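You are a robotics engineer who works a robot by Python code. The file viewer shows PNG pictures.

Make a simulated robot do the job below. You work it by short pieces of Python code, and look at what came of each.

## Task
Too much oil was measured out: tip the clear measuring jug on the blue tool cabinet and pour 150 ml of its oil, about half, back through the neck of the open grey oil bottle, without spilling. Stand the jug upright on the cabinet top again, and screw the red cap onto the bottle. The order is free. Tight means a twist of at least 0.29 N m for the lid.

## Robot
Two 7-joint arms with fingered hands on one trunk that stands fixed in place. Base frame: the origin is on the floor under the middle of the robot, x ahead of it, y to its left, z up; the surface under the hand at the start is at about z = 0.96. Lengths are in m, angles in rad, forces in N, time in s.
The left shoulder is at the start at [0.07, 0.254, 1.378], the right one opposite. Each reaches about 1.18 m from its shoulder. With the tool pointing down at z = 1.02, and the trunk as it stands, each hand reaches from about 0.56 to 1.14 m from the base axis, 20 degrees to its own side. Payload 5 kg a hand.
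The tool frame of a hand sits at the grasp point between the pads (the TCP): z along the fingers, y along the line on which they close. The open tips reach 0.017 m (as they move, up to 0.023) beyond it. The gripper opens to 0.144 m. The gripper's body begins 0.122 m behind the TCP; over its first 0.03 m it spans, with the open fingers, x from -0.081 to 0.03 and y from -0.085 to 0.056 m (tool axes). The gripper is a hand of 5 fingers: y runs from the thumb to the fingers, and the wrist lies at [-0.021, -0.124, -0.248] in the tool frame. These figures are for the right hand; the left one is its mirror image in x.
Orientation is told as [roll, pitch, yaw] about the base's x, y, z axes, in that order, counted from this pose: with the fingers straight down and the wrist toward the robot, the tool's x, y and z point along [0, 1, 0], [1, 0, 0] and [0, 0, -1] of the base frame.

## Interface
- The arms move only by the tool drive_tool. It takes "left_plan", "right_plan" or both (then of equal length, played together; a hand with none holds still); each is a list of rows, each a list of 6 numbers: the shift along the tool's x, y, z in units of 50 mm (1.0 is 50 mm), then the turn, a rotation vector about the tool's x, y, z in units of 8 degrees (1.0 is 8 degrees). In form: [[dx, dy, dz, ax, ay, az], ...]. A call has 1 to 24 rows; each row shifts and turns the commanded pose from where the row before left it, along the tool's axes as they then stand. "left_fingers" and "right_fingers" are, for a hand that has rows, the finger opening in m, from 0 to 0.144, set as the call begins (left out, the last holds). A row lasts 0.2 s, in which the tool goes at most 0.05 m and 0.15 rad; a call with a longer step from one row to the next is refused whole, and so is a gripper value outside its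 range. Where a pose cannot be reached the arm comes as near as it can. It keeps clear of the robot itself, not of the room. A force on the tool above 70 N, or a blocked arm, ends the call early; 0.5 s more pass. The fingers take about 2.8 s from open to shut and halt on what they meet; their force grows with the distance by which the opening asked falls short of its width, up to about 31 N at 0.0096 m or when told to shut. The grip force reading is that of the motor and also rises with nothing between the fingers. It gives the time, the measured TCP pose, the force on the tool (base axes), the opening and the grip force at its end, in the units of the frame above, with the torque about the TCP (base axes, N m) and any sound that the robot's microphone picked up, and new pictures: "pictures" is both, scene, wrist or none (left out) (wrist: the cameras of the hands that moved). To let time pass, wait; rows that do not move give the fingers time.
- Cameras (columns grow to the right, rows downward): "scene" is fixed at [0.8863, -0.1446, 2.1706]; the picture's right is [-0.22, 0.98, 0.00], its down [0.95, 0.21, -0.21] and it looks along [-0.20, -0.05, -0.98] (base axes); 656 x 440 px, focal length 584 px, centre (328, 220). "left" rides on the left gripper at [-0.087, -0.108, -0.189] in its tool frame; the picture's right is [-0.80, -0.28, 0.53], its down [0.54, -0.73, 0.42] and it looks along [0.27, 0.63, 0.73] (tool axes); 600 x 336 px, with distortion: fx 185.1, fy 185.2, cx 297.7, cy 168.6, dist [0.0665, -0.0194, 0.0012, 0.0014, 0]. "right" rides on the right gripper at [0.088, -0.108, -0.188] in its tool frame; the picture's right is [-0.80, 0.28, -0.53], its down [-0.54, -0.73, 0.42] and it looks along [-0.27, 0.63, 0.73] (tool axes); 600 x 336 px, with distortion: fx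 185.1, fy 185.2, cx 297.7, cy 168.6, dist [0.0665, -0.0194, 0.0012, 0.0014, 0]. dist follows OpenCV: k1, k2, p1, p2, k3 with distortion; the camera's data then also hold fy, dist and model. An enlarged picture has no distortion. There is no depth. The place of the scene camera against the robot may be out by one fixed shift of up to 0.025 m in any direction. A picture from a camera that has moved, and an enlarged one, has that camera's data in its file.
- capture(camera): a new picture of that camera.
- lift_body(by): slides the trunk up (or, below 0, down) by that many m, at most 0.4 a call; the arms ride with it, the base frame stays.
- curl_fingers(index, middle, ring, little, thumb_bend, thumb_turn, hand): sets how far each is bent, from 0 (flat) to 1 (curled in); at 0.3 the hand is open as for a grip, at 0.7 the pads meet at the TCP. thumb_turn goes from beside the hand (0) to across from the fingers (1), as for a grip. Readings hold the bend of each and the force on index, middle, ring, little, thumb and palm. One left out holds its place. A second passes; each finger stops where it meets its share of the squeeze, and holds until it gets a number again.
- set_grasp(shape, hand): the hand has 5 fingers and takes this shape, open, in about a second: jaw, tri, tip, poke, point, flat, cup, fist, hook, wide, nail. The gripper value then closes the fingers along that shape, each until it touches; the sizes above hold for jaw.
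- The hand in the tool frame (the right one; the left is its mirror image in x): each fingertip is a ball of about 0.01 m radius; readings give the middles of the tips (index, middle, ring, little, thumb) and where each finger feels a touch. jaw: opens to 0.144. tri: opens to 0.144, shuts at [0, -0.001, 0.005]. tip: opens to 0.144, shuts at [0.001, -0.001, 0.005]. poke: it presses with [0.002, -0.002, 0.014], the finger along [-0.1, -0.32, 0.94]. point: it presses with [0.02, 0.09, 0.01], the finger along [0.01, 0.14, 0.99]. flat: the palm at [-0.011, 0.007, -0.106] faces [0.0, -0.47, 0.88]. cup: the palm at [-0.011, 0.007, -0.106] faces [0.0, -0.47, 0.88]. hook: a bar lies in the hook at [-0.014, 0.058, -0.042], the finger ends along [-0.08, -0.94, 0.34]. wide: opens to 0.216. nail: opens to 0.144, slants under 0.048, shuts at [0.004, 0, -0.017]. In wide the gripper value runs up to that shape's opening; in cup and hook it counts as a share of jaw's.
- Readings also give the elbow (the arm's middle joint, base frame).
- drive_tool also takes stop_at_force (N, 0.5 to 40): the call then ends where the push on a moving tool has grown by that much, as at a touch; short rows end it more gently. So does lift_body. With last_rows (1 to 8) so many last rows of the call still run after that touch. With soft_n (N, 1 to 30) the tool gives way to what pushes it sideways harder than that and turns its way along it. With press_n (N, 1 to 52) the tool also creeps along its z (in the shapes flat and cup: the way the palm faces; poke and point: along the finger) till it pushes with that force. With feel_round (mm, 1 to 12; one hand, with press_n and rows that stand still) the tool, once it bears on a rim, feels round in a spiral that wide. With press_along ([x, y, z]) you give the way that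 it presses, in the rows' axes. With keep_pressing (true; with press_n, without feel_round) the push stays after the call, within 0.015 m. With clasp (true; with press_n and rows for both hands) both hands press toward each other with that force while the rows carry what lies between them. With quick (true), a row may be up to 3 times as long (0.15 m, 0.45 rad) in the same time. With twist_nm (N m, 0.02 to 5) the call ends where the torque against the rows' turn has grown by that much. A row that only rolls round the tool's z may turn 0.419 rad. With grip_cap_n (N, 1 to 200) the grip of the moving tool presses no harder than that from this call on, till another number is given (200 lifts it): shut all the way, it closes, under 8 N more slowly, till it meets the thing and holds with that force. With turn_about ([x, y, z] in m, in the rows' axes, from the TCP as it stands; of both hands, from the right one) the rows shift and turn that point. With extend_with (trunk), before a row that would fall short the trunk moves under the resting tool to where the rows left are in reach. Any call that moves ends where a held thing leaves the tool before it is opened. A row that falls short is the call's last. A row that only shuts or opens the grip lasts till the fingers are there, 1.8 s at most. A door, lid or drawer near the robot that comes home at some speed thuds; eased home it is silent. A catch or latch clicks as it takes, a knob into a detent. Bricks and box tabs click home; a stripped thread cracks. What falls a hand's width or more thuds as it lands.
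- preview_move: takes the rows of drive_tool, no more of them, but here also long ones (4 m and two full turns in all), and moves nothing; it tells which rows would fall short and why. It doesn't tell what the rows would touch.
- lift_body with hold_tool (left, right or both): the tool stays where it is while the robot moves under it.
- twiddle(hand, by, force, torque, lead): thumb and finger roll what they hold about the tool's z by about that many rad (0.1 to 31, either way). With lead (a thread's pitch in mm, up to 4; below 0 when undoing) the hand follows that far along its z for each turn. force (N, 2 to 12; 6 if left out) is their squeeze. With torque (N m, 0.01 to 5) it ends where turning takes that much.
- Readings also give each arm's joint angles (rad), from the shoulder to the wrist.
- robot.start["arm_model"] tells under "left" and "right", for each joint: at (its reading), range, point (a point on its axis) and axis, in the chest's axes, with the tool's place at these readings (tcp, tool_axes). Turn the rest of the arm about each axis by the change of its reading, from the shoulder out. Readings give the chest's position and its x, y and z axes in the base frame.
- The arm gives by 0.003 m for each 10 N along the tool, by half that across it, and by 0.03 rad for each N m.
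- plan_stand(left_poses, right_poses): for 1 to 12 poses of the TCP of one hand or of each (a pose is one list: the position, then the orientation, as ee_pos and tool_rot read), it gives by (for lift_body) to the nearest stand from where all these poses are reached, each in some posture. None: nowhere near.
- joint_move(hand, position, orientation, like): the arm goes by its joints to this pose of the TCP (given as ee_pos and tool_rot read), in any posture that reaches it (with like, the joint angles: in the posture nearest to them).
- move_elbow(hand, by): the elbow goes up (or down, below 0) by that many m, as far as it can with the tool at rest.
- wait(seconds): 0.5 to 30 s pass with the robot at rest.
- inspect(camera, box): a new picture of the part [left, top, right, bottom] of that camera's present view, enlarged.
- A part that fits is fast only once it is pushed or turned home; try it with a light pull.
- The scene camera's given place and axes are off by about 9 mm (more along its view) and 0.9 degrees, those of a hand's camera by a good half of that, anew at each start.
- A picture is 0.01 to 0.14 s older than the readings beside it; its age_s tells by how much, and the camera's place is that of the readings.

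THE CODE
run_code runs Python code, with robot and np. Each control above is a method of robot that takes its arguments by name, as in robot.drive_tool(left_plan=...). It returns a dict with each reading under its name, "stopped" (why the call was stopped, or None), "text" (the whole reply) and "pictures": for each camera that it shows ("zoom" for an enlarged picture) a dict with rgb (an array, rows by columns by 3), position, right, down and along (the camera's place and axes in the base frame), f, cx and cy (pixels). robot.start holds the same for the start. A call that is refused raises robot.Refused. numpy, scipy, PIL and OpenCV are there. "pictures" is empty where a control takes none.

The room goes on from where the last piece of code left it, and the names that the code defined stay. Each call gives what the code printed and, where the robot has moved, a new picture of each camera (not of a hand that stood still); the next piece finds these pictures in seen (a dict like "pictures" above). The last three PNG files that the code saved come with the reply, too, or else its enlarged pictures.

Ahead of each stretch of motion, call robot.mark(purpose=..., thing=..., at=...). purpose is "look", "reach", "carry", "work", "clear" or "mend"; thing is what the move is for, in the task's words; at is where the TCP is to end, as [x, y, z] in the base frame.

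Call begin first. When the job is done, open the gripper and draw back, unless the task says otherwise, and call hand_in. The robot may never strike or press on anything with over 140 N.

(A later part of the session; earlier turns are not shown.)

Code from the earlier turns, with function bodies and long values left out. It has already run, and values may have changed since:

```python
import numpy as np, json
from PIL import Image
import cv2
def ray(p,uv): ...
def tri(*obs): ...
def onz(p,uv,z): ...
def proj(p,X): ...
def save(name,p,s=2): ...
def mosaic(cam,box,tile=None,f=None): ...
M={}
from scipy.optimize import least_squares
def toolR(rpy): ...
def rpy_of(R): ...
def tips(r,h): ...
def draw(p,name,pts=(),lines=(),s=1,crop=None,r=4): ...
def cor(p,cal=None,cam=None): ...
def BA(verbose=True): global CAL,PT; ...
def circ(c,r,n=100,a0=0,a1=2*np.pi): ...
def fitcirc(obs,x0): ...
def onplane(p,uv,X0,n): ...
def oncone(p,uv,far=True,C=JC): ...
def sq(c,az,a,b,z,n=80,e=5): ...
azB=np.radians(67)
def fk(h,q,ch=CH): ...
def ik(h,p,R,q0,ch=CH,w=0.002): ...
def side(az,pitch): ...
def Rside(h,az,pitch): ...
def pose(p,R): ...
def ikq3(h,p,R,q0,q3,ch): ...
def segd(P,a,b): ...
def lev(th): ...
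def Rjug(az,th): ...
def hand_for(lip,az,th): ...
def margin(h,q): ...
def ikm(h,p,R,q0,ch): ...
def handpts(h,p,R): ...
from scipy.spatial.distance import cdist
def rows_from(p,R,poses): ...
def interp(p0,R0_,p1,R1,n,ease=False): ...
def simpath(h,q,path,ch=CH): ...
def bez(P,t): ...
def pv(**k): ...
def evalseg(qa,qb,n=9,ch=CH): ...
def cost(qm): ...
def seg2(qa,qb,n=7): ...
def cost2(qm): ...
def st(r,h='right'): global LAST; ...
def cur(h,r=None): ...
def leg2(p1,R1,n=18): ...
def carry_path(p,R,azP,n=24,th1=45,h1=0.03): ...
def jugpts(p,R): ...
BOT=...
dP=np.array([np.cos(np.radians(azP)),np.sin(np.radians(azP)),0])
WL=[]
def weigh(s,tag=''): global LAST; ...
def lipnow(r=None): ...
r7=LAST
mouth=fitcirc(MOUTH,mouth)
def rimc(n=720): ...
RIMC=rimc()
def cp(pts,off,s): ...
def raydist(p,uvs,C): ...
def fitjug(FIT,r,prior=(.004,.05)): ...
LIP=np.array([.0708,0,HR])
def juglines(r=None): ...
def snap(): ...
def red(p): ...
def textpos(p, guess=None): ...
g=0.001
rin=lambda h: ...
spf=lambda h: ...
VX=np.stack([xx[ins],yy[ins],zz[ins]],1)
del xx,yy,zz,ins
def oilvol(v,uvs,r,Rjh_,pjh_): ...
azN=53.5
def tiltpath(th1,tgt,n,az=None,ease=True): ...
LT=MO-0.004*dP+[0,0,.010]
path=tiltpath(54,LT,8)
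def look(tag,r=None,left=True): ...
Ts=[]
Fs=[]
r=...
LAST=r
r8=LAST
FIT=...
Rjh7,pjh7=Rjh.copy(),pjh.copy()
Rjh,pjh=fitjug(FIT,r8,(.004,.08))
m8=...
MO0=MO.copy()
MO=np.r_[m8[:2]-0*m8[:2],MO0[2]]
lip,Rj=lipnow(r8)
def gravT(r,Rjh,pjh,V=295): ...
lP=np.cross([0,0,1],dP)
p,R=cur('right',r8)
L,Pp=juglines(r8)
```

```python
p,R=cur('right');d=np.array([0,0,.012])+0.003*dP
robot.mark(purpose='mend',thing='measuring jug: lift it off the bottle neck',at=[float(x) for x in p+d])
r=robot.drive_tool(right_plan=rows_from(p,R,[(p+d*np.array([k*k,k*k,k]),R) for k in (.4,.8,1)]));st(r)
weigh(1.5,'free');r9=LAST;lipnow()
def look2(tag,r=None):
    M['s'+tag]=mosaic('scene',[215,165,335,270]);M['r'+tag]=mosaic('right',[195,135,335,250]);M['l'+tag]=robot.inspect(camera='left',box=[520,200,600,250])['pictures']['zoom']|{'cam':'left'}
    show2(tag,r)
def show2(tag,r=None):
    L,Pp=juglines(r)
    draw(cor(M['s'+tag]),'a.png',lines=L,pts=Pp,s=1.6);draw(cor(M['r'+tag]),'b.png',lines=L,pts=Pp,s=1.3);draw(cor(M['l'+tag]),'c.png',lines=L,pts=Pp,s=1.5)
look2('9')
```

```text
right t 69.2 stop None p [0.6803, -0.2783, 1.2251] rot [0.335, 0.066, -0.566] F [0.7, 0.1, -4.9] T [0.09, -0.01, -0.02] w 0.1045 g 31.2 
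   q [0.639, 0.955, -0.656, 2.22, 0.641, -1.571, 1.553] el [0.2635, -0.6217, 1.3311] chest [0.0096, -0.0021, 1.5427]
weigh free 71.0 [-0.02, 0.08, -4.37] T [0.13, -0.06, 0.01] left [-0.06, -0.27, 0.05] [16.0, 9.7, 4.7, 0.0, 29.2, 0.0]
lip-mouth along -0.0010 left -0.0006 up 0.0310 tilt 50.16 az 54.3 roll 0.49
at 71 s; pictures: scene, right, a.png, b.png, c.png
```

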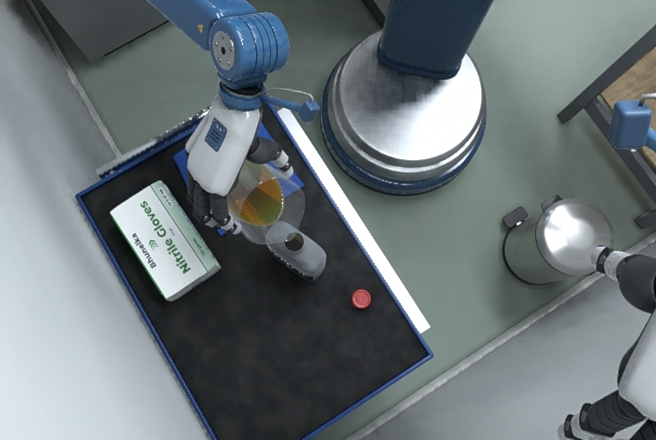

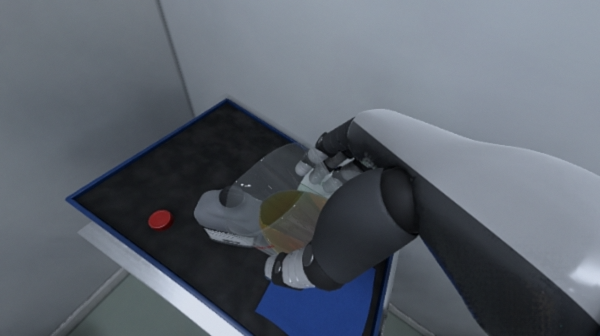

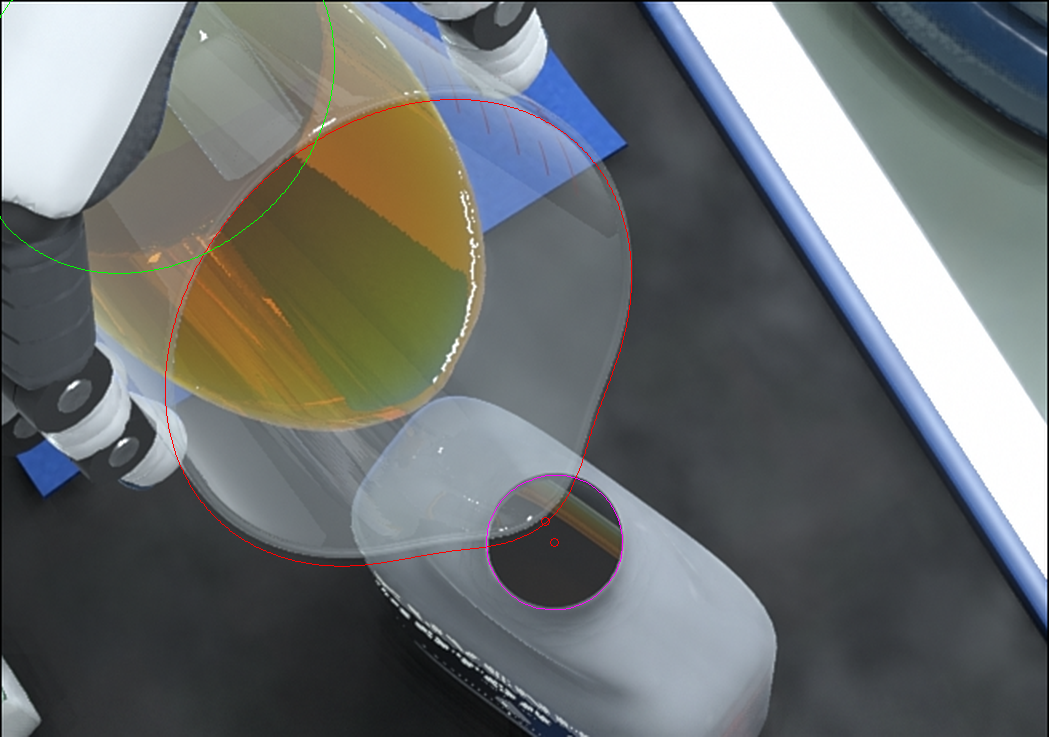

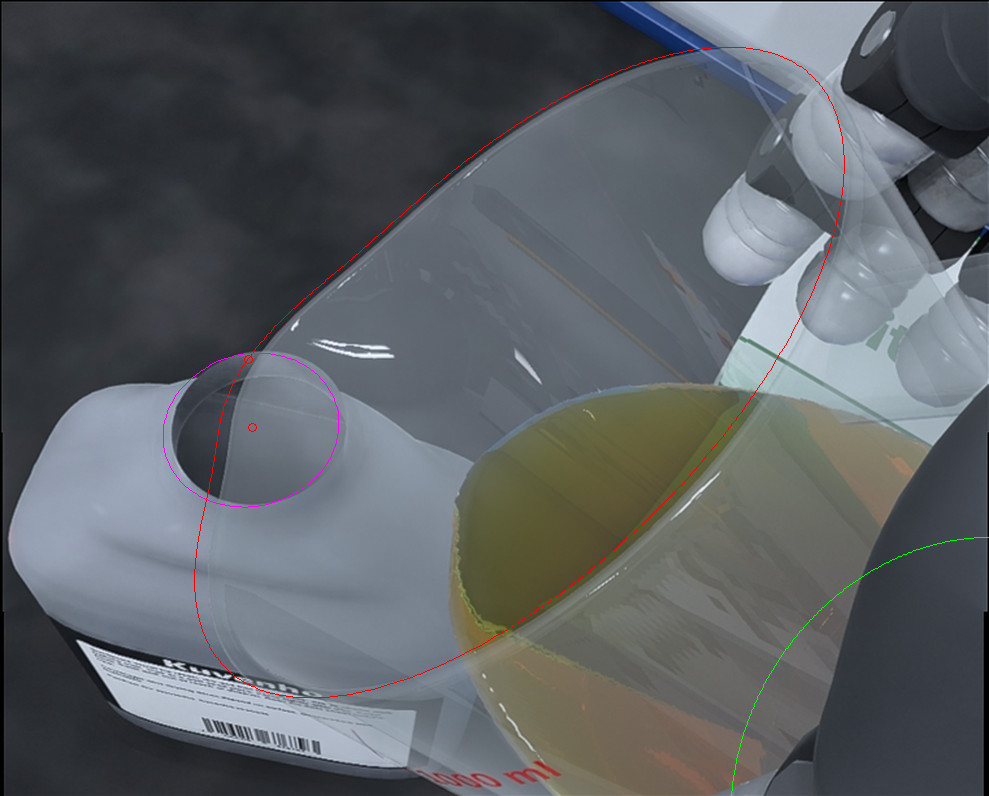

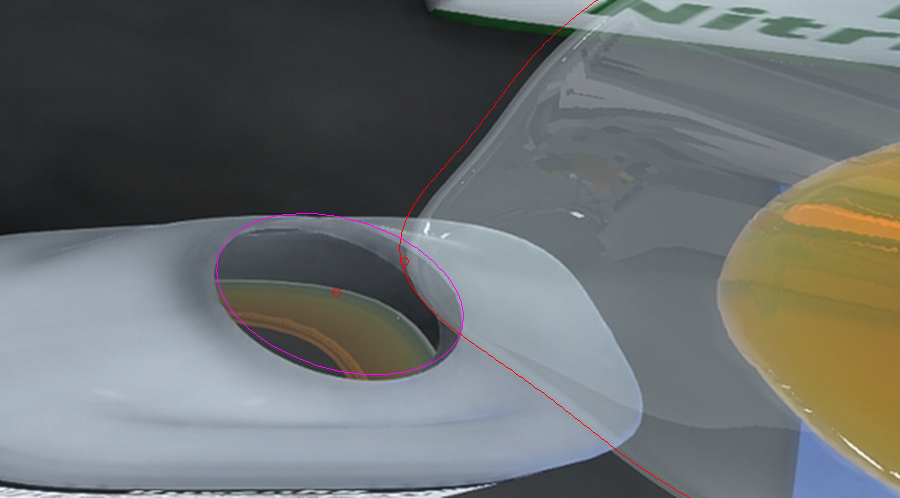

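```python
FIT=[('r9',RIMC,cp([(212,560),(226,470),(236,400),(258,358),(300,310),(400,218),(490,145),(600,78),(720,48),(800,68),(700,495),(610,580),(480,660),(380,692),(290,692),(230,665),(210,610)],(0,0),1.3)),
('s9',RIMC,cp([(250,535),(330,557),(420,548),(490,540),(530,527),(556,505),(578,460),(615,355),(631,265),(605,170),(540,112),(450,90),(330,118),(240,190),(180,290)],(0,0),1.6)),
('l9',RIMC,cp([(410,255),(422,216),(465,165),(520,90),(580,28),(440,318),(560,405),(640,462)],(0,0),1.5))]
Rjh8,pjh8=Rjh.copy(),pjh.copy()
Rjh,pjh=fitjug(FIT,r9,(.004,.08));lip,Rj=lipnow(r9)
print(oilvol('s9',cp([(485,260),(468,345),(410,412),(335,430),(240,412),(160,375),(440,125)],(0,0),1.6),r9,Rjh,pjh))
show2('9',r9)
```

```text
shift [-0.0013  0.0001 -0.0007] rot deg [-0.6  -0.33  0.37] res mm [-1.1 -1.1 -0.7 -0.4 -0.1  0.5  0.3  0.7  0.2 -0.6  0.1  0.  -0.6 -1.2
 -1.5 -0.4 -0.7 -0.6 -0.7 -0.4  0.2  0.2  0.1 -0.2  0.4  0.7  0.6 -0.1
  0.   0.7  0.4  0.1  0.4  0.2 -0.3  0.1 -0.3  1.   0.9  0.4]
lip-mouth along -0.0024 left 0.0005 up 0.0320 tilt 49.83 az 55.0 roll 0.38
(np.float64(1.1873316066393294), 281, array([ 0.8,  0.1,  0.2, -0.3, -0.8, -0.3, -0.1]))
at 71 s; pictures: a.png, b.png, c.png
```

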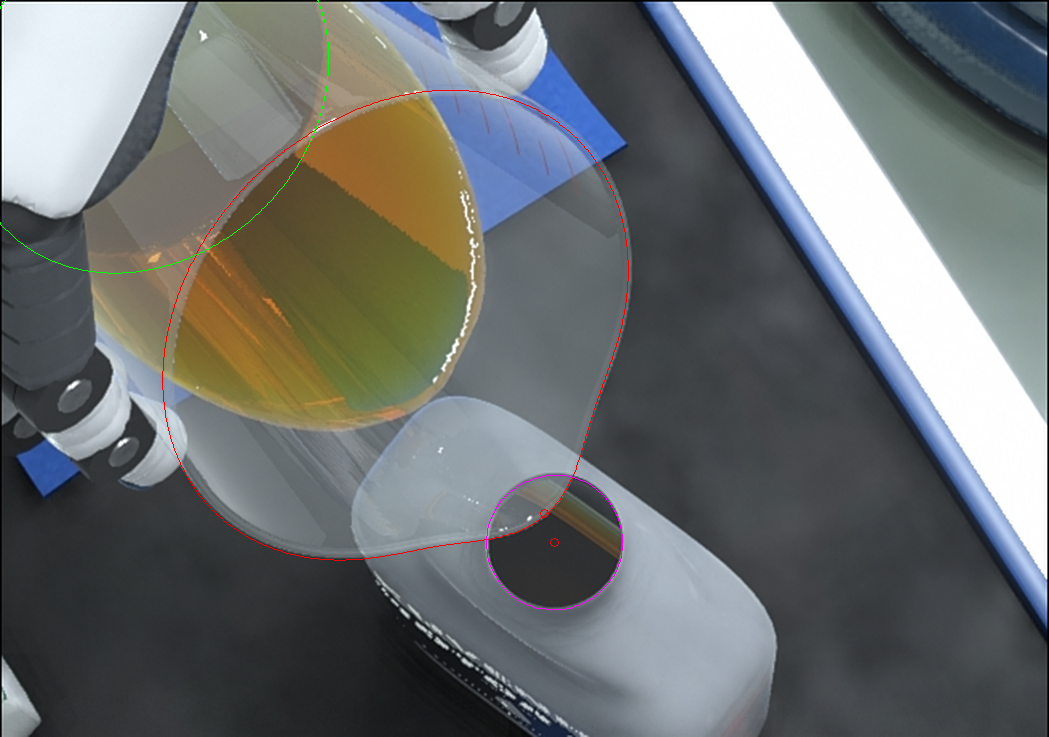

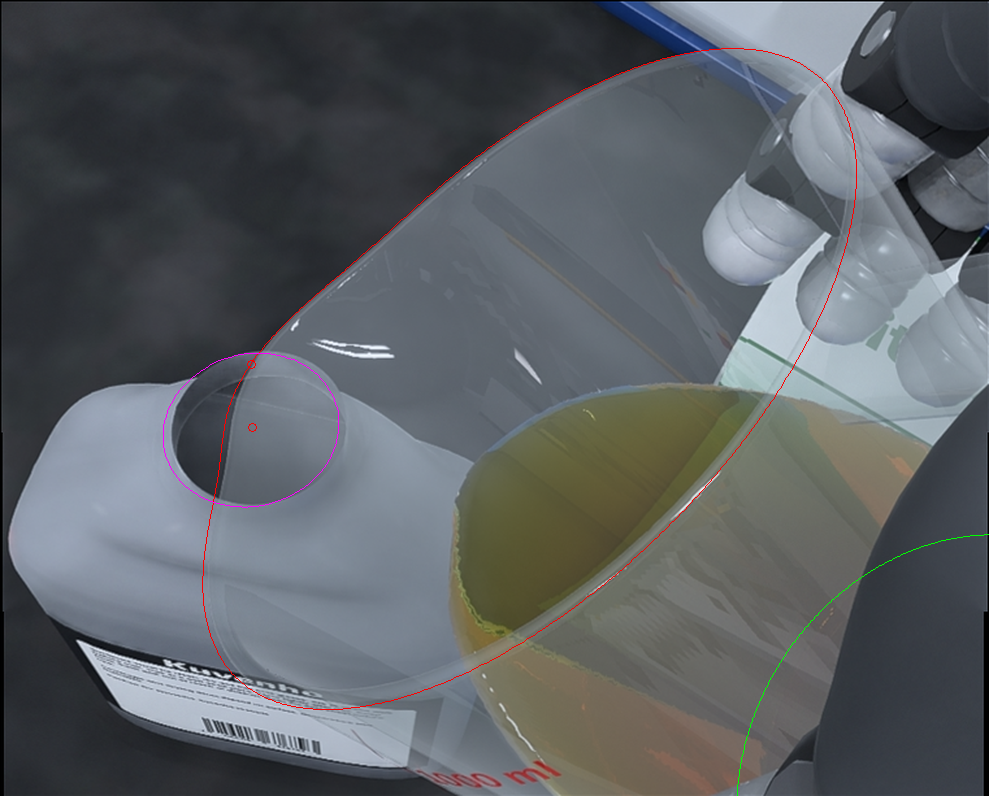

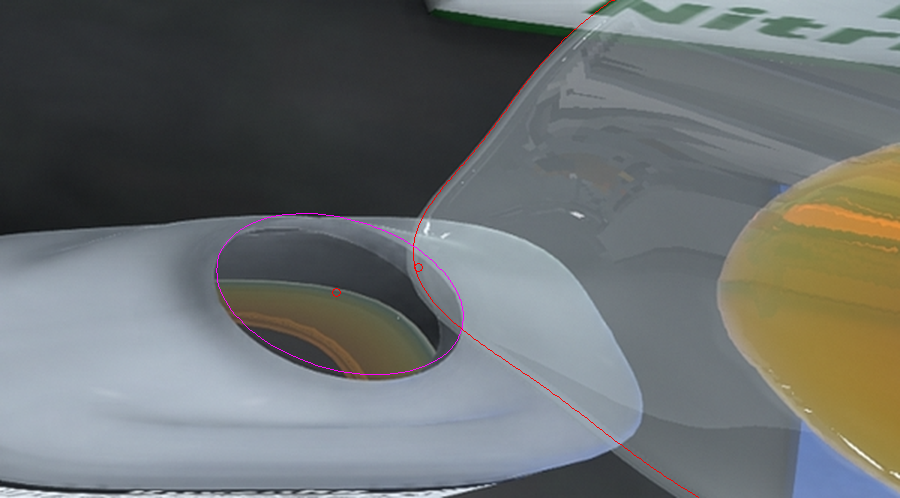

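```python
azN=55.0;LT=MO-0.005*dP+[0,0,.024]
def tiltrows(ths,tgt,nblend=4):
    p,R=cur('right');Rj=R@Rjh.T;lip=p+Rj@(LIP-pjh);out=[]
    for k,th in enumerate(ths):
        s=min(1,(k+1)/nblend);l=lip+s*(tgt-lip);Rk=Rjug(azN,th);out.append((l+Rk@(pjh-LIP),Rk@Rjh))
    return rows_from(p,R,out)
robot.mark(purpose='work',thing='pour oil from the measuring jug into the oil bottle',at=[float(x) for x in hand_for(LT,azN,66)[0]])
r=robot.drive_tool(right_plan=tiltrows([51,52.7,54.5,56,57.2,58.2,59.1,59.9,60.5,61],LT));st(r);lipnow()
def quick(tag):
    a=robot.inspect(camera='right',box=[195,160,305,225]);b=robot.inspect(camera='scene',box=[235,195,345,268])
    M['r'+tag]=a['pictures']['zoom']|{'cam':'right'};M['s'+tag]=b['pictures']['zoom']|{'cam':'scene'}
def showq(tag,r=None,name=None):
    L,Pp=juglines(r);ims=[draw(cor(M['s'+tag]),None,pts=Pp,s=1.5),draw(cor(M['r'+tag]),None,pts=Pp,s=1.64)]
    W=Image.new('RGB',(max(i.width for i in ims),sum(i.height for i in ims)));y=0
    for i in ims: W.paste(i,(0,y));y+=i.height
    W.save(name or 'q_%s.png'%tag)
weigh(0.6,'61');quick('10');weigh(1,'61');r10=LAST;showq('10')
```

```text
right t 73.3 stop None p [0.6817, -0.2755, 1.233] rot [0.137, 0.066, -0.576] F [-0.1, -0.3, -5.0] T [0.09, -0.02, -0.01] w 0.1034 g 31.0 
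   q [0.785, 0.857, -0.754, 2.166, 0.628, -1.808, 1.466] el [0.3172, -0.5922, 1.3311] chest [0.0102, -0.0024, 1.5432]
lip-mouth along -0.0056 left 0.0010 up 0.0233 tilt 61.14 az 55.2 roll -0.05
weigh 61 74.1 [-0.04, 0.1, -3.83] T [0.09, -0.01, -0.03] left [-0.39, 0.24, 0.25] [17.2, 9.3, 4.0, 0.0, 29.4, 0.0]
weigh 61 75.9 [0.15, 0.11, -4.06] T [0.08, -0.05, 0.01] left [0.1, 0.0, -0.07] [17.1, 9.4, 4.1, 0.0, 29.4, 0.1]
at 76 s; pictures: scene, right, q_10.png
```

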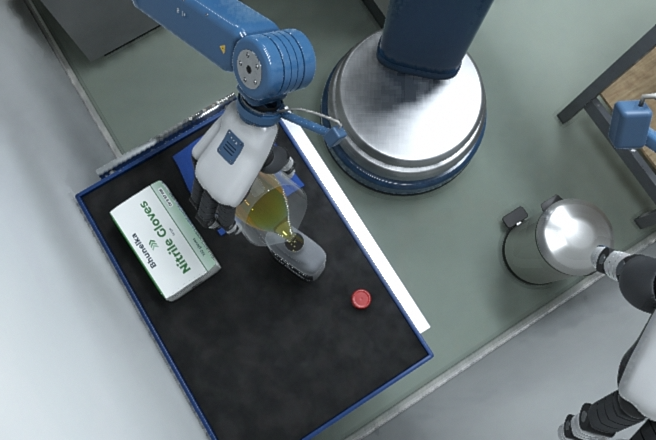

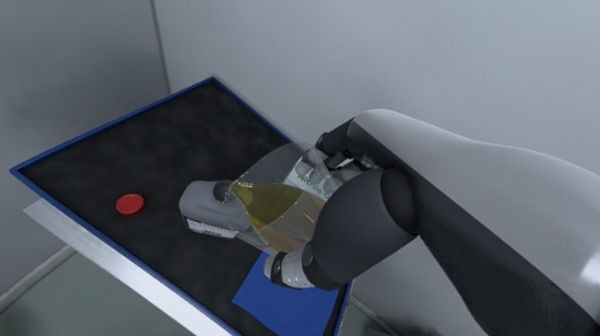

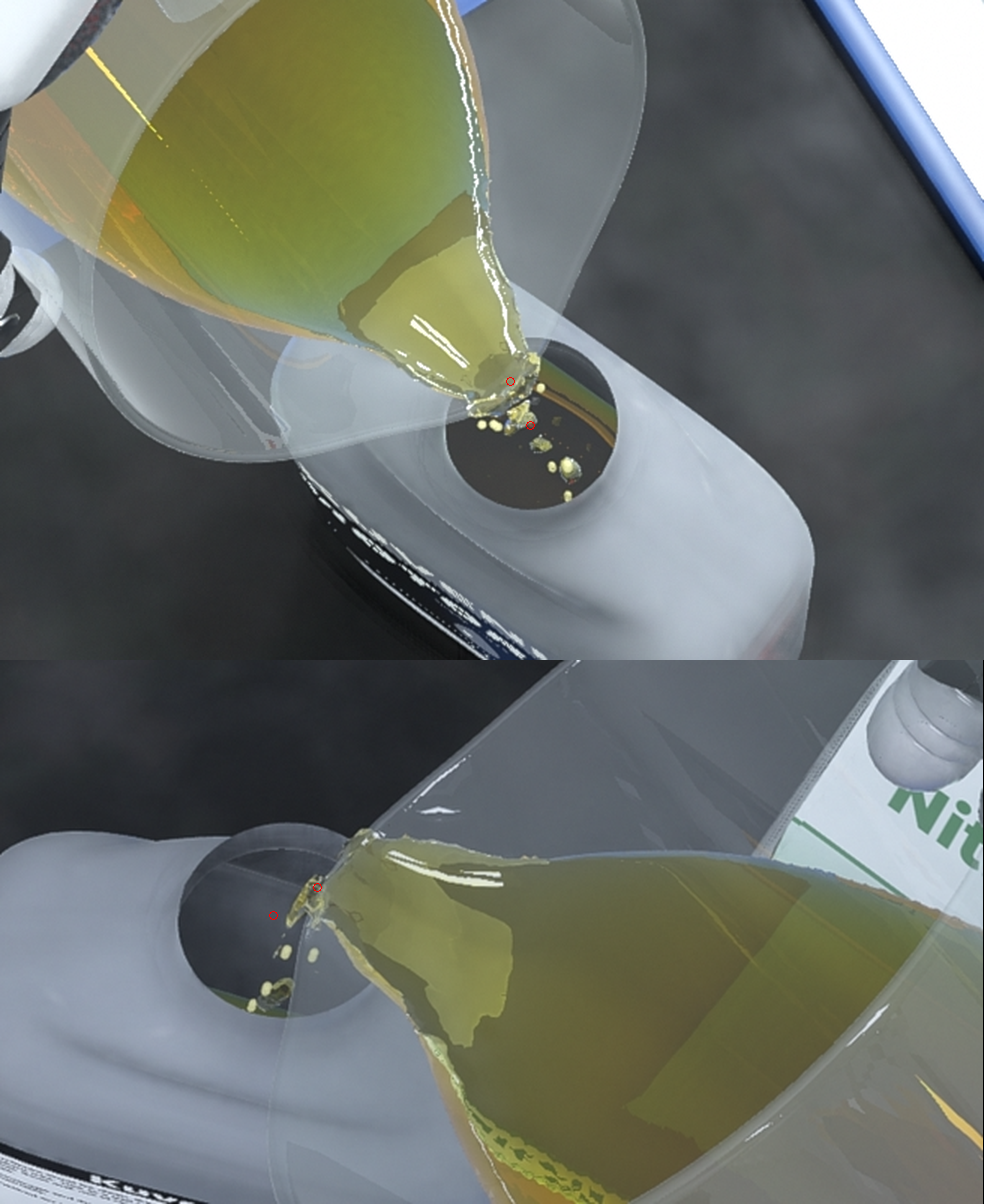

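```python
weigh(1.5,'61');weigh(1.5,'61');quick('11');r11=LAST;showq('11')
```

```text
weigh 61 81.4 [-0.07, 0.34, -3.91] T [0.13, -0.06, -0.01] left [-0.1, 0.09, 0.22] [16.7, 9.3, 4.2, 0.1, 28.9, 0.1]
weigh 61 83.1 [-0.05, 0.15, -4.16] T [0.09, -0.06, 0.02] left [-0.02, 0.13, 0.28] [16.6, 9.3, 4.1, 0.0, 28.9, 0.0]
at 84 s; pictures: scene, q_11.png
```

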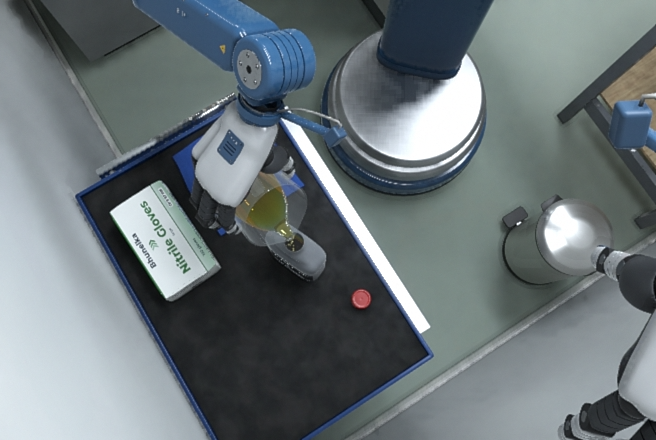

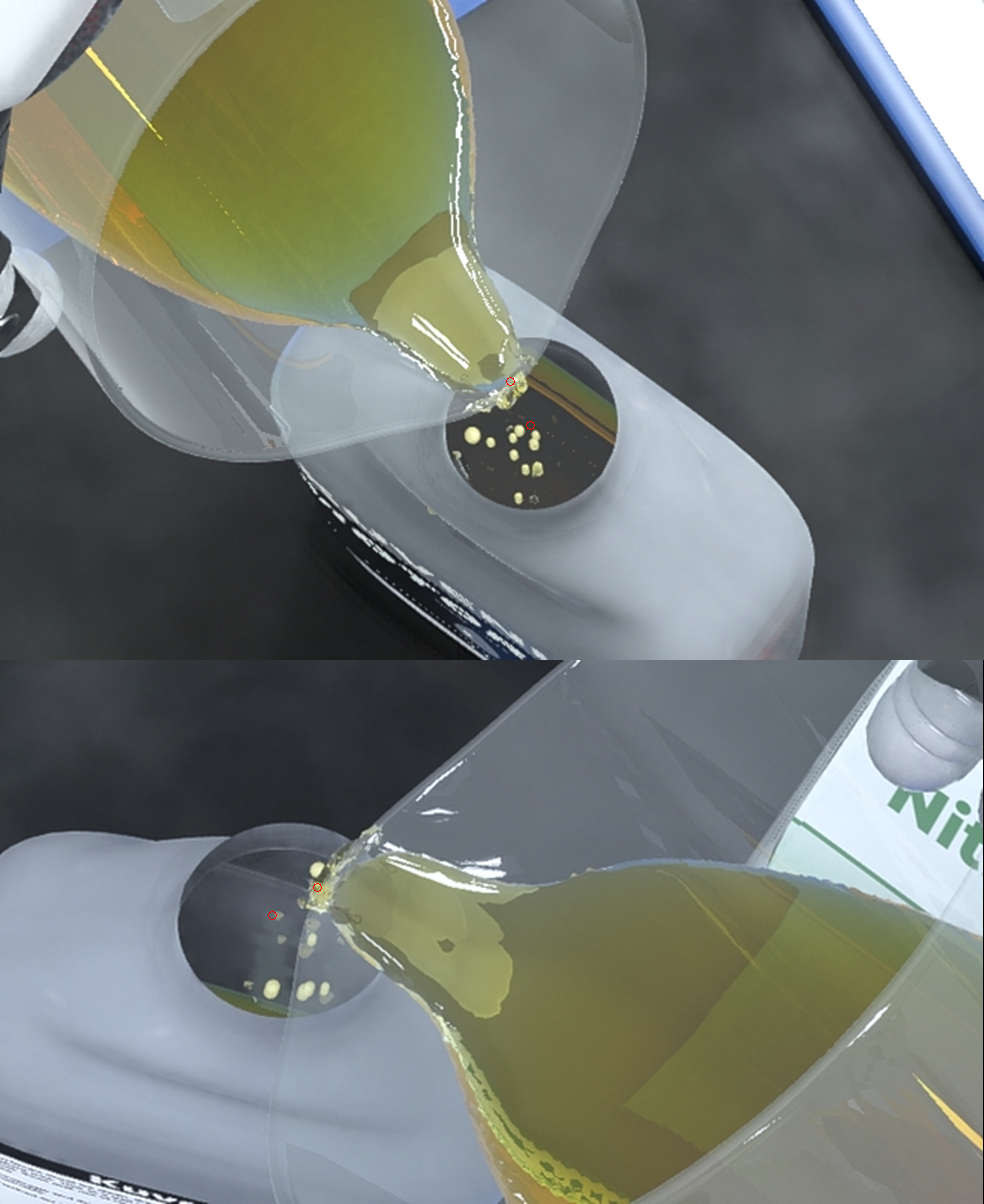

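```python
TH=[(71.5,50),(72.2,56),(73.2,61.1)]
LT=MO-0.0045*dP+[0,0,.0235]
r=robot.drive_tool(right_plan=tiltrows([61.7,62.4,63.1,63.7,64.2,64.5],LT));st(r);lipnow();TH+=[(r['clock']-1.4,61.1),(r['clock']-.2,64.5)]
weigh(0.8,'64.5');quick('12');r12=LAST;weigh(1.5,'64.5');showq('12',r12)
```

```text
right t 87.1 stop None p [0.6854, -0.2744, 1.2371] rot [0.08, 0.066, -0.588] F [0.0, -0.4, -4.5] T [0.08, -0.05, -0.01] w 0.1033 g 31.3 
   q [0.829, 0.82, -0.782, 2.14, 0.621, -1.881, 1.45] el [0.3342, -0.5819, 1.3337] chest [0.0104, -0.0023, 1.5432]
lip-mouth along -0.0050 left -0.0021 up 0.0228 tilt 64.39 az 54.7 roll -0.15
weigh 64.5 88.1 [0.04, -0.31, -3.68] T [0.09, -0.06, 0.03] left [-0.19, -0.25, 0.02] [16.6, 9.3, 4.1, 0.1, 28.9, 0.0]
weigh 64.5 90.4 [0.07, -0.05, -3.71] T [0.05, -0.09, -0.01] left [0.01, -0.01, 0.1] [16.3, 9.4, 4.3, 0.0, 28.9, 0.1]
at 91 s; pictures: scene, right, q_12.png
```

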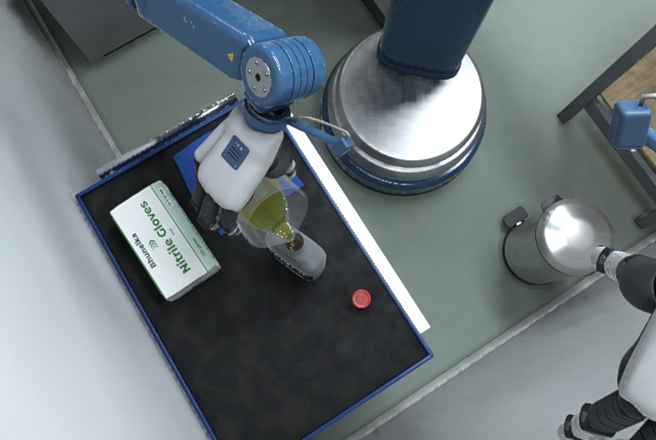

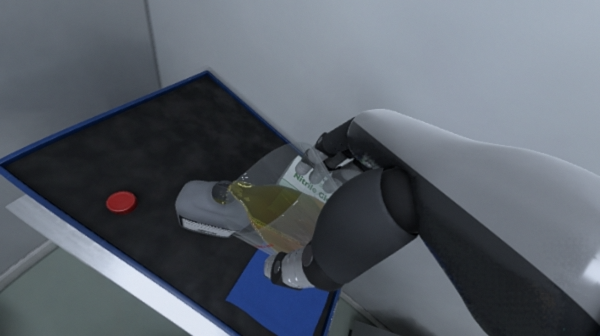

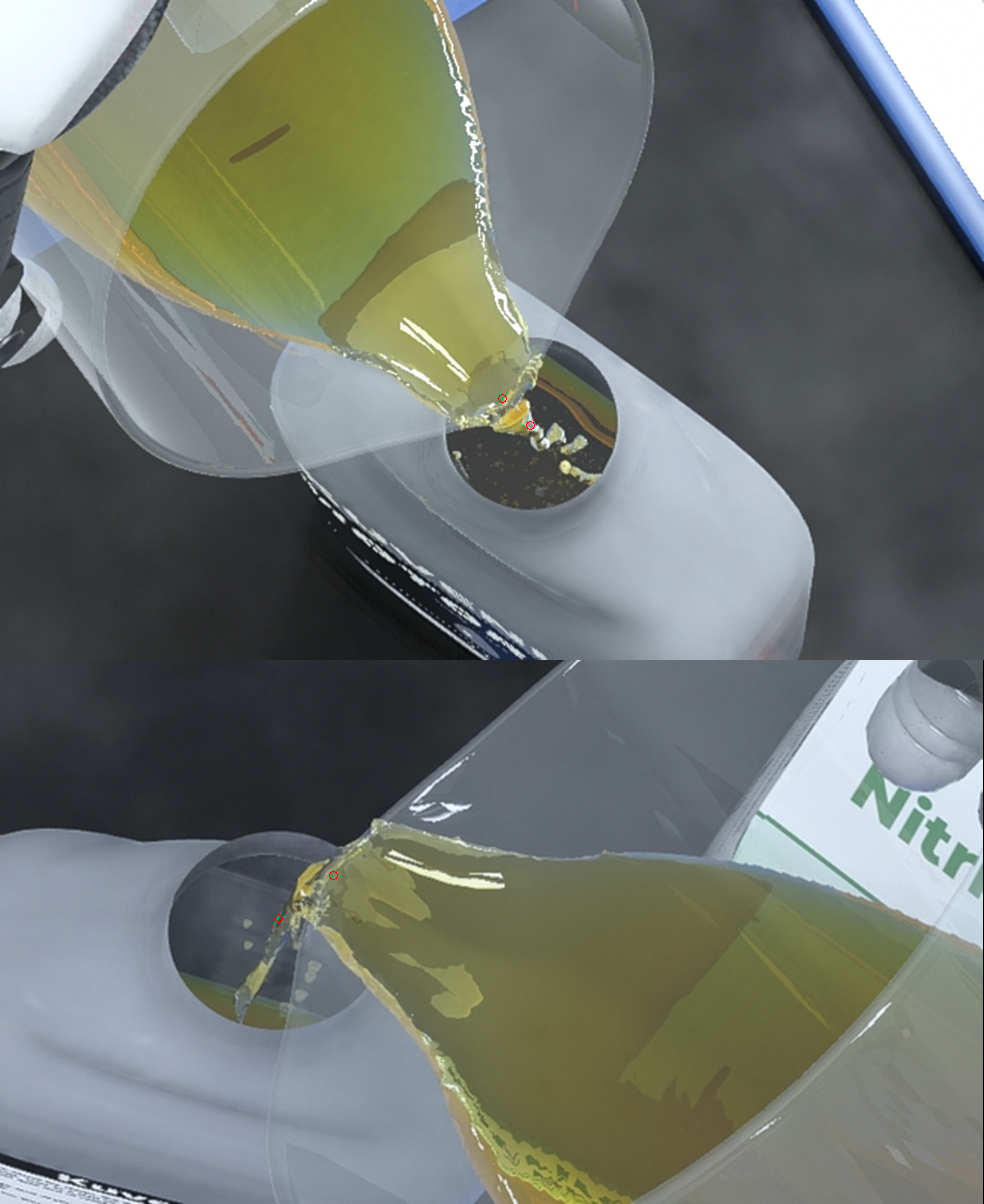

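```python
weigh(1,'64.5')
LT=MO-0.0045*dP-0.0008*lP+[0,0,.0235]
r=robot.drive_tool(right_plan=tiltrows(np.linspace(64.7,67,7),LT));st(r);lipnow();TH+=[(r['clock']-1.6,64.4),(r['clock']-.2,67)]
weigh(1.5,'67');quick('13');r13=LAST;weigh(2,'67');showq('13',r13)
```

```text
weigh 64.5 95.4 [0.01, -0.2, -3.42] T [0.06, -0.06, -0.01] left [0.16, 0.05, 0.06] [16.2, 8.9, 3.9, 0.0, 28.0, 0.1]
right t 97.5 stop None p [0.6848, -0.2704, 1.2427] rot [0.036, 0.072, -0.583] F [-0.8, 0.3, -2.7] T [0.04, -0.08, 0.0] w 0.1041 g 31.2 
   q [0.864, 0.796, -0.801, 2.121, 0.628, -1.93, 1.422] el [0.3514, -0.5694, 1.3389] chest [0.0105, -0.0023, 1.5431]
lip-mouth along -0.0041 left 0.0016 up 0.0250 tilt 66.92 az 55.2 roll 0.13
weigh 67 99.2 [-0.07, 0.0, -3.42] T [0.1, -0.09, 0.0] left [-0.04, -0.1, 0.23] [16.3, 8.7, 3.9, 0.0, 28.0, 0.0]
weigh 67 102.0 [-0.03, -0.13, -3.44] T [0.09, -0.07, 0.01] left [-0.15, 0.14, -0.15] [16.2, 8.7, 3.9, 0.1, 28.0, 0.0]
at 102 s; pictures: scene, right, q_13.png
```

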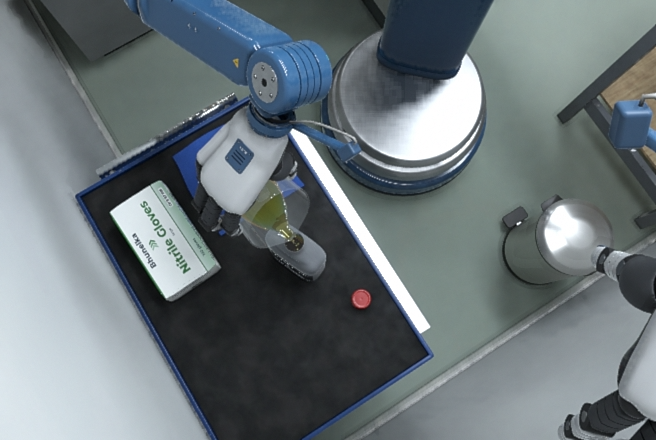

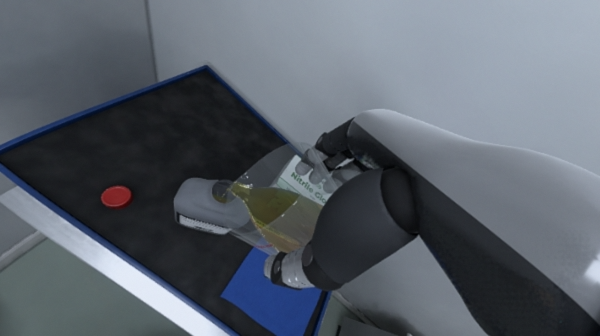

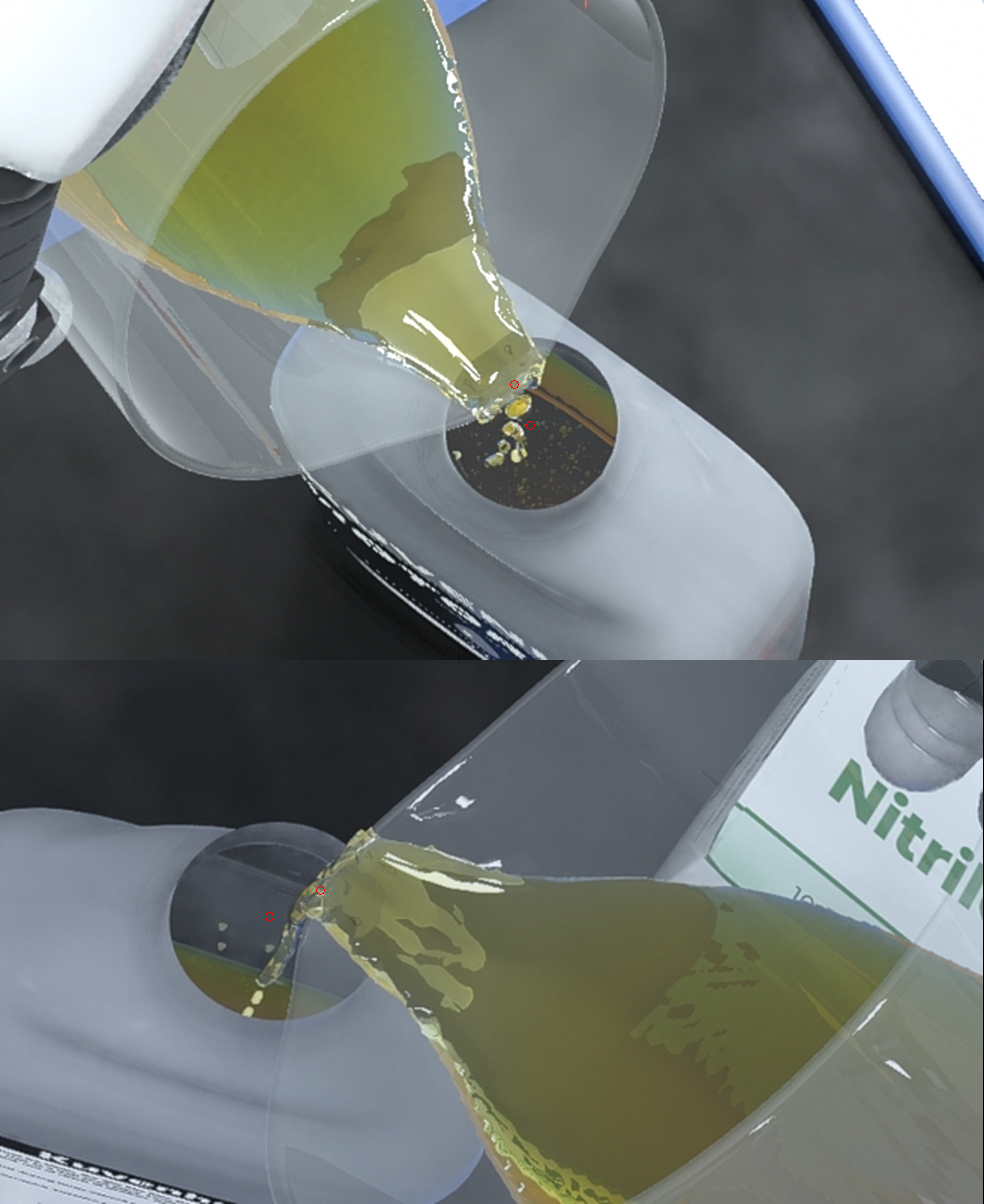

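```python
def outline_vol(v,r,vis=None):
    c=cor(M[v]);lab=cv2.cvtColor(cv2.GaussianBlur(c['rgb'],(0,0),0.8),cv2.COLOR_RGB2LAB).astype(float);B=lab[...,2]-128
    p,R=cur('right',r);Rj=R@Rjh.T;o=p-Rj@pjh
    z=o[2]+(Rj@LIP)[2];pts=[];ws=[]
    lipz=z
    # search across the two side edges of the oil surface
    for h in np.arange(.055,.102,.004):
        for sgn in (1,-1):
            ys=np.arange(.010,.060,.00015)*sgn
            xs=(lipz+.002-o[2]-Rj[2,1]*ys-Rj[2,2]*h)/Rj[2,0]
            X=o+np.c_[xs,ys,np.full(len(ys),h)]@Rj.T;uv=proj(c,X)
            ok=(uv[:,0]>1)&(uv[:,1]>1)&(uv[:,0]<B.shape[1]-2)&(uv[:,1]<B.shape[0]-2)
            if ok.sum()<100: continue
            b=cv2.remap(B.astype(np.float32),uv[:,0].astype(np.float32)[None],uv[:,1].astype(np.float32)[None],cv2.INTER_LINEAR)[0]
            idx=np.where((b>3)&ok)[0]
            if len(idx)<20 or idx[-1]>=np.where(ok)[0][-1]-3: continue
            pts.append(uv[idx[-1]]);ws.append(sgn)
    ws=np.array(ws);out=[]
    for sgn in (1,-1):
        P=[u for u,w in zip(pts,ws) if w==sgn]
        def res(zz):
            X=(np.array([onz(c,uv,zz[0]) for uv in P])-o)@Rj;return (np.hypot(X[:,0],X[:,1])-rin(X[:,2]))*1000
        s=least_squares(res,[lipz],x_scale=.001,loss='soft_l1',f_scale=.3);out.append(s.x[0])
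    zz=np.mean(out);return int(((VX@Rj[2]+o[2])<zz).sum()/1000),round(zz-lipz,4),round(out[0]-out[1],4),len(pts)
for v,r in [('s9',r9),('s10',r10),('s11',r11),('s12',r12),('s13',r13)]: print(v,outline_vol(v,r))
ths=np.arange(44,84,1.);VE=[]
for th in ths:
    u=lev(th);VE.append(((VX@u)<max(np.array([rin(h)+spf(h),0,h])@u for h in np.arange(.09,.1431,.001))).sum()/1000)
def simflow(x,TH,T1):
    t=np.arange(71,T1,.05);th=np.interp(t,*np.array(TH).T);V=295.;out=[]
    for a in th:
        V-=.05*np.exp(x[0])*(max(0,V-np.interp(a+x[2],ths,VE))/70)**x[1];out.append(295-V)
    return t,np.array(out)
RHO=0.88*9.81e-3
def fitflow(T1):
    D=[w for w in WL if w[0]>73]
    def res(x):
        t,P=simflow(x,TH,T1)
        return np.r_[[((4.265+w[3][2])-RHO*P[(t>w[0]-w[2])&(t<=w[0])].mean())/(.145/np.sqrt(w[2])) for w in D],(x[1]-2.2)/.6,x[2]/1.0]
    s=least_squares(res,[1.5,2.2,0]);return s.x,s.fun
x,f=fitflow(112);t,P=simflow(x,TH,112);print(x,f.round(1),[(T,round(float(np.interp(T,t,P)))) for T in (74.3,83.3,88.3,99.4,105,110)])
```

```text
s9 (284, np.float64(-0.0142), np.float64(0.0025), 24)
s10 (281, np.float64(0.0063), np.float64(0.0003), 13)
s11 (264, np.float64(0.0049), np.float64(0.0006), 15)
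s12 (231, np.float64(0.0076), np.float64(0.0032), 15)
s13 (182, np.float64(0.0075), np.float64(-0.0003), 13)
[1.73611731 2.25051488 0.24066714] [ 2.1  0.7  0.9 -1.4  0.9  0.1  0.9 -0.  -1.2  0.1  0.2] [(74.3, 8), (83.3, 33), (88.3, 55), (99.4, 103), (105, 121), (110, 130)]
at 102 s; pictures: none, as the robot has not moved
```

```python
LT=MO-0.0042*dP+0.0008*lP+[0,0,.0245]
r=robot.drive_tool(right_plan=tiltrows(np.linspace(67.3,68.6,5),LT));LAST=r;lipnow();TH+=[(r['clock']-1.2,66.9),(r['clock']-.2,68.6)]
t,P=simflow(x,TH,140);print('model hits 147 at',np.interp(147,P,t),'now',r['clock'])
for i in range(12):
    r=weigh(0.6,'68.6')
    M['sq']=robot.inspect(camera='scene',box=[235,195,345,268])['pictures']['zoom']|{'cam':'scene'}
    M['sq%d'%i]=M['sq']
    try: vv=287-outline_vol('sq',r)[0]
    except Exception as e: vv=None
    vm=float(np.interp(r['clock']+.2,t,P));est=vm if vv is None else .5*(vm+vv)
    print('  vision',vv,'model %.1f est %.1f'%(vm,est))
    if est>=143.5: break
r=robot.drive_tool(right_plan=tiltrows([66,62.5,59,56.3,54.6,54],LT+[0,0,.002]));st(r);lipnow();TH+=[(r['clock']-1.5,68.6),(r['clock']-.3,54)]
weigh(1.5,'back');weigh(6,'back');r14=LAST
look2('14',r14)
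```

```text
lip-mouth along -0.0062 left 0.0004 up 0.0243 tilt 68.69 az 55.0 roll 0.20
model hits 147 at 115.35574445331838 now 107.4
weigh 68.6 108.2 [-0.36, -0.04, -3.11] T [0.06, -0.04, 0.02] left [-0.02, -0.13, 0.17] [17.6, 8.3, 3.8, 0.0, 29.0, 0.1]
  vision 131 model 130.8 est 130.9
weigh 68.6 109.3 [-0.21, 0.09, -2.8] T [0.06, -0.02, 0.03] left [-0.08, -0.22, -0.23] [17.5, 8.4, 3.8, 0.0, 28.9, 0.1]
  vision 138 model 134.3 est 136.2
weigh 68.6 110.3 [0.08, -0.01, -2.93] T [0.1, -0.09, 0.01] left [0.08, -0.07, 0.37] [17.5, 8.3, 3.8, 0.0, 29.0, 0.0]
  vision 143 model 137.1 est 140.1
weigh 68.6 111.4 [-0.22, -0.2, -2.59] T [0.08, -0.07, -0.01] left [-0.13, 0.06, 0.05] [17.5, 8.4, 3.8, 0.0, 29.0, 0.0]
  vision 143 model 139.8 est 141.4
weigh 68.6 112.6 [-0.04, -0.08, -2.61] T [0.07, -0.04, 0.0] left [-0.03, -0.24, 0.01] [17.4, 8.3, 3.8, 0.1, 29.0, 0.1]
  vision 148 model 142.4 est 145.2
right t 114.9 stop None p [0.6813, -0.2768, 1.2241] rot [0.262, 0.058, -0.572] F [0.1, -0.8, -3.5] T [0.11, -0.09, -0.03] w 0.1027 g 31.4 
   q [0.763, 0.965, -0.796, 2.206, 0.658, -1.616, 1.581] el [0.2874, -0.6225, 1.3525] chest [0.0091, -0.0013, 1.5438]
lip-mouth along -0.0025 left 0.0002 up 0.0248 tilt 53.98 az 54.9 roll -0.25
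weigh back 116.5 [0.14, -0.05, -3.12] T [0.08, 0.0, -0.01] left [0.0, -0.14, -0.14] [17.0, 8.2, 3.7, 0.1, 28.0, 0.0]
weigh back 122.5 [-0.02, 0.04, -2.81] T [0.06, -0.04, 0.01] left [0.0, -0.04, -0.04] [17.0, 8.2, 3.6, 0.0, 28.0, 0.1]
at 123 s; pictures: scene, right, a.png, b.png, c.png
```

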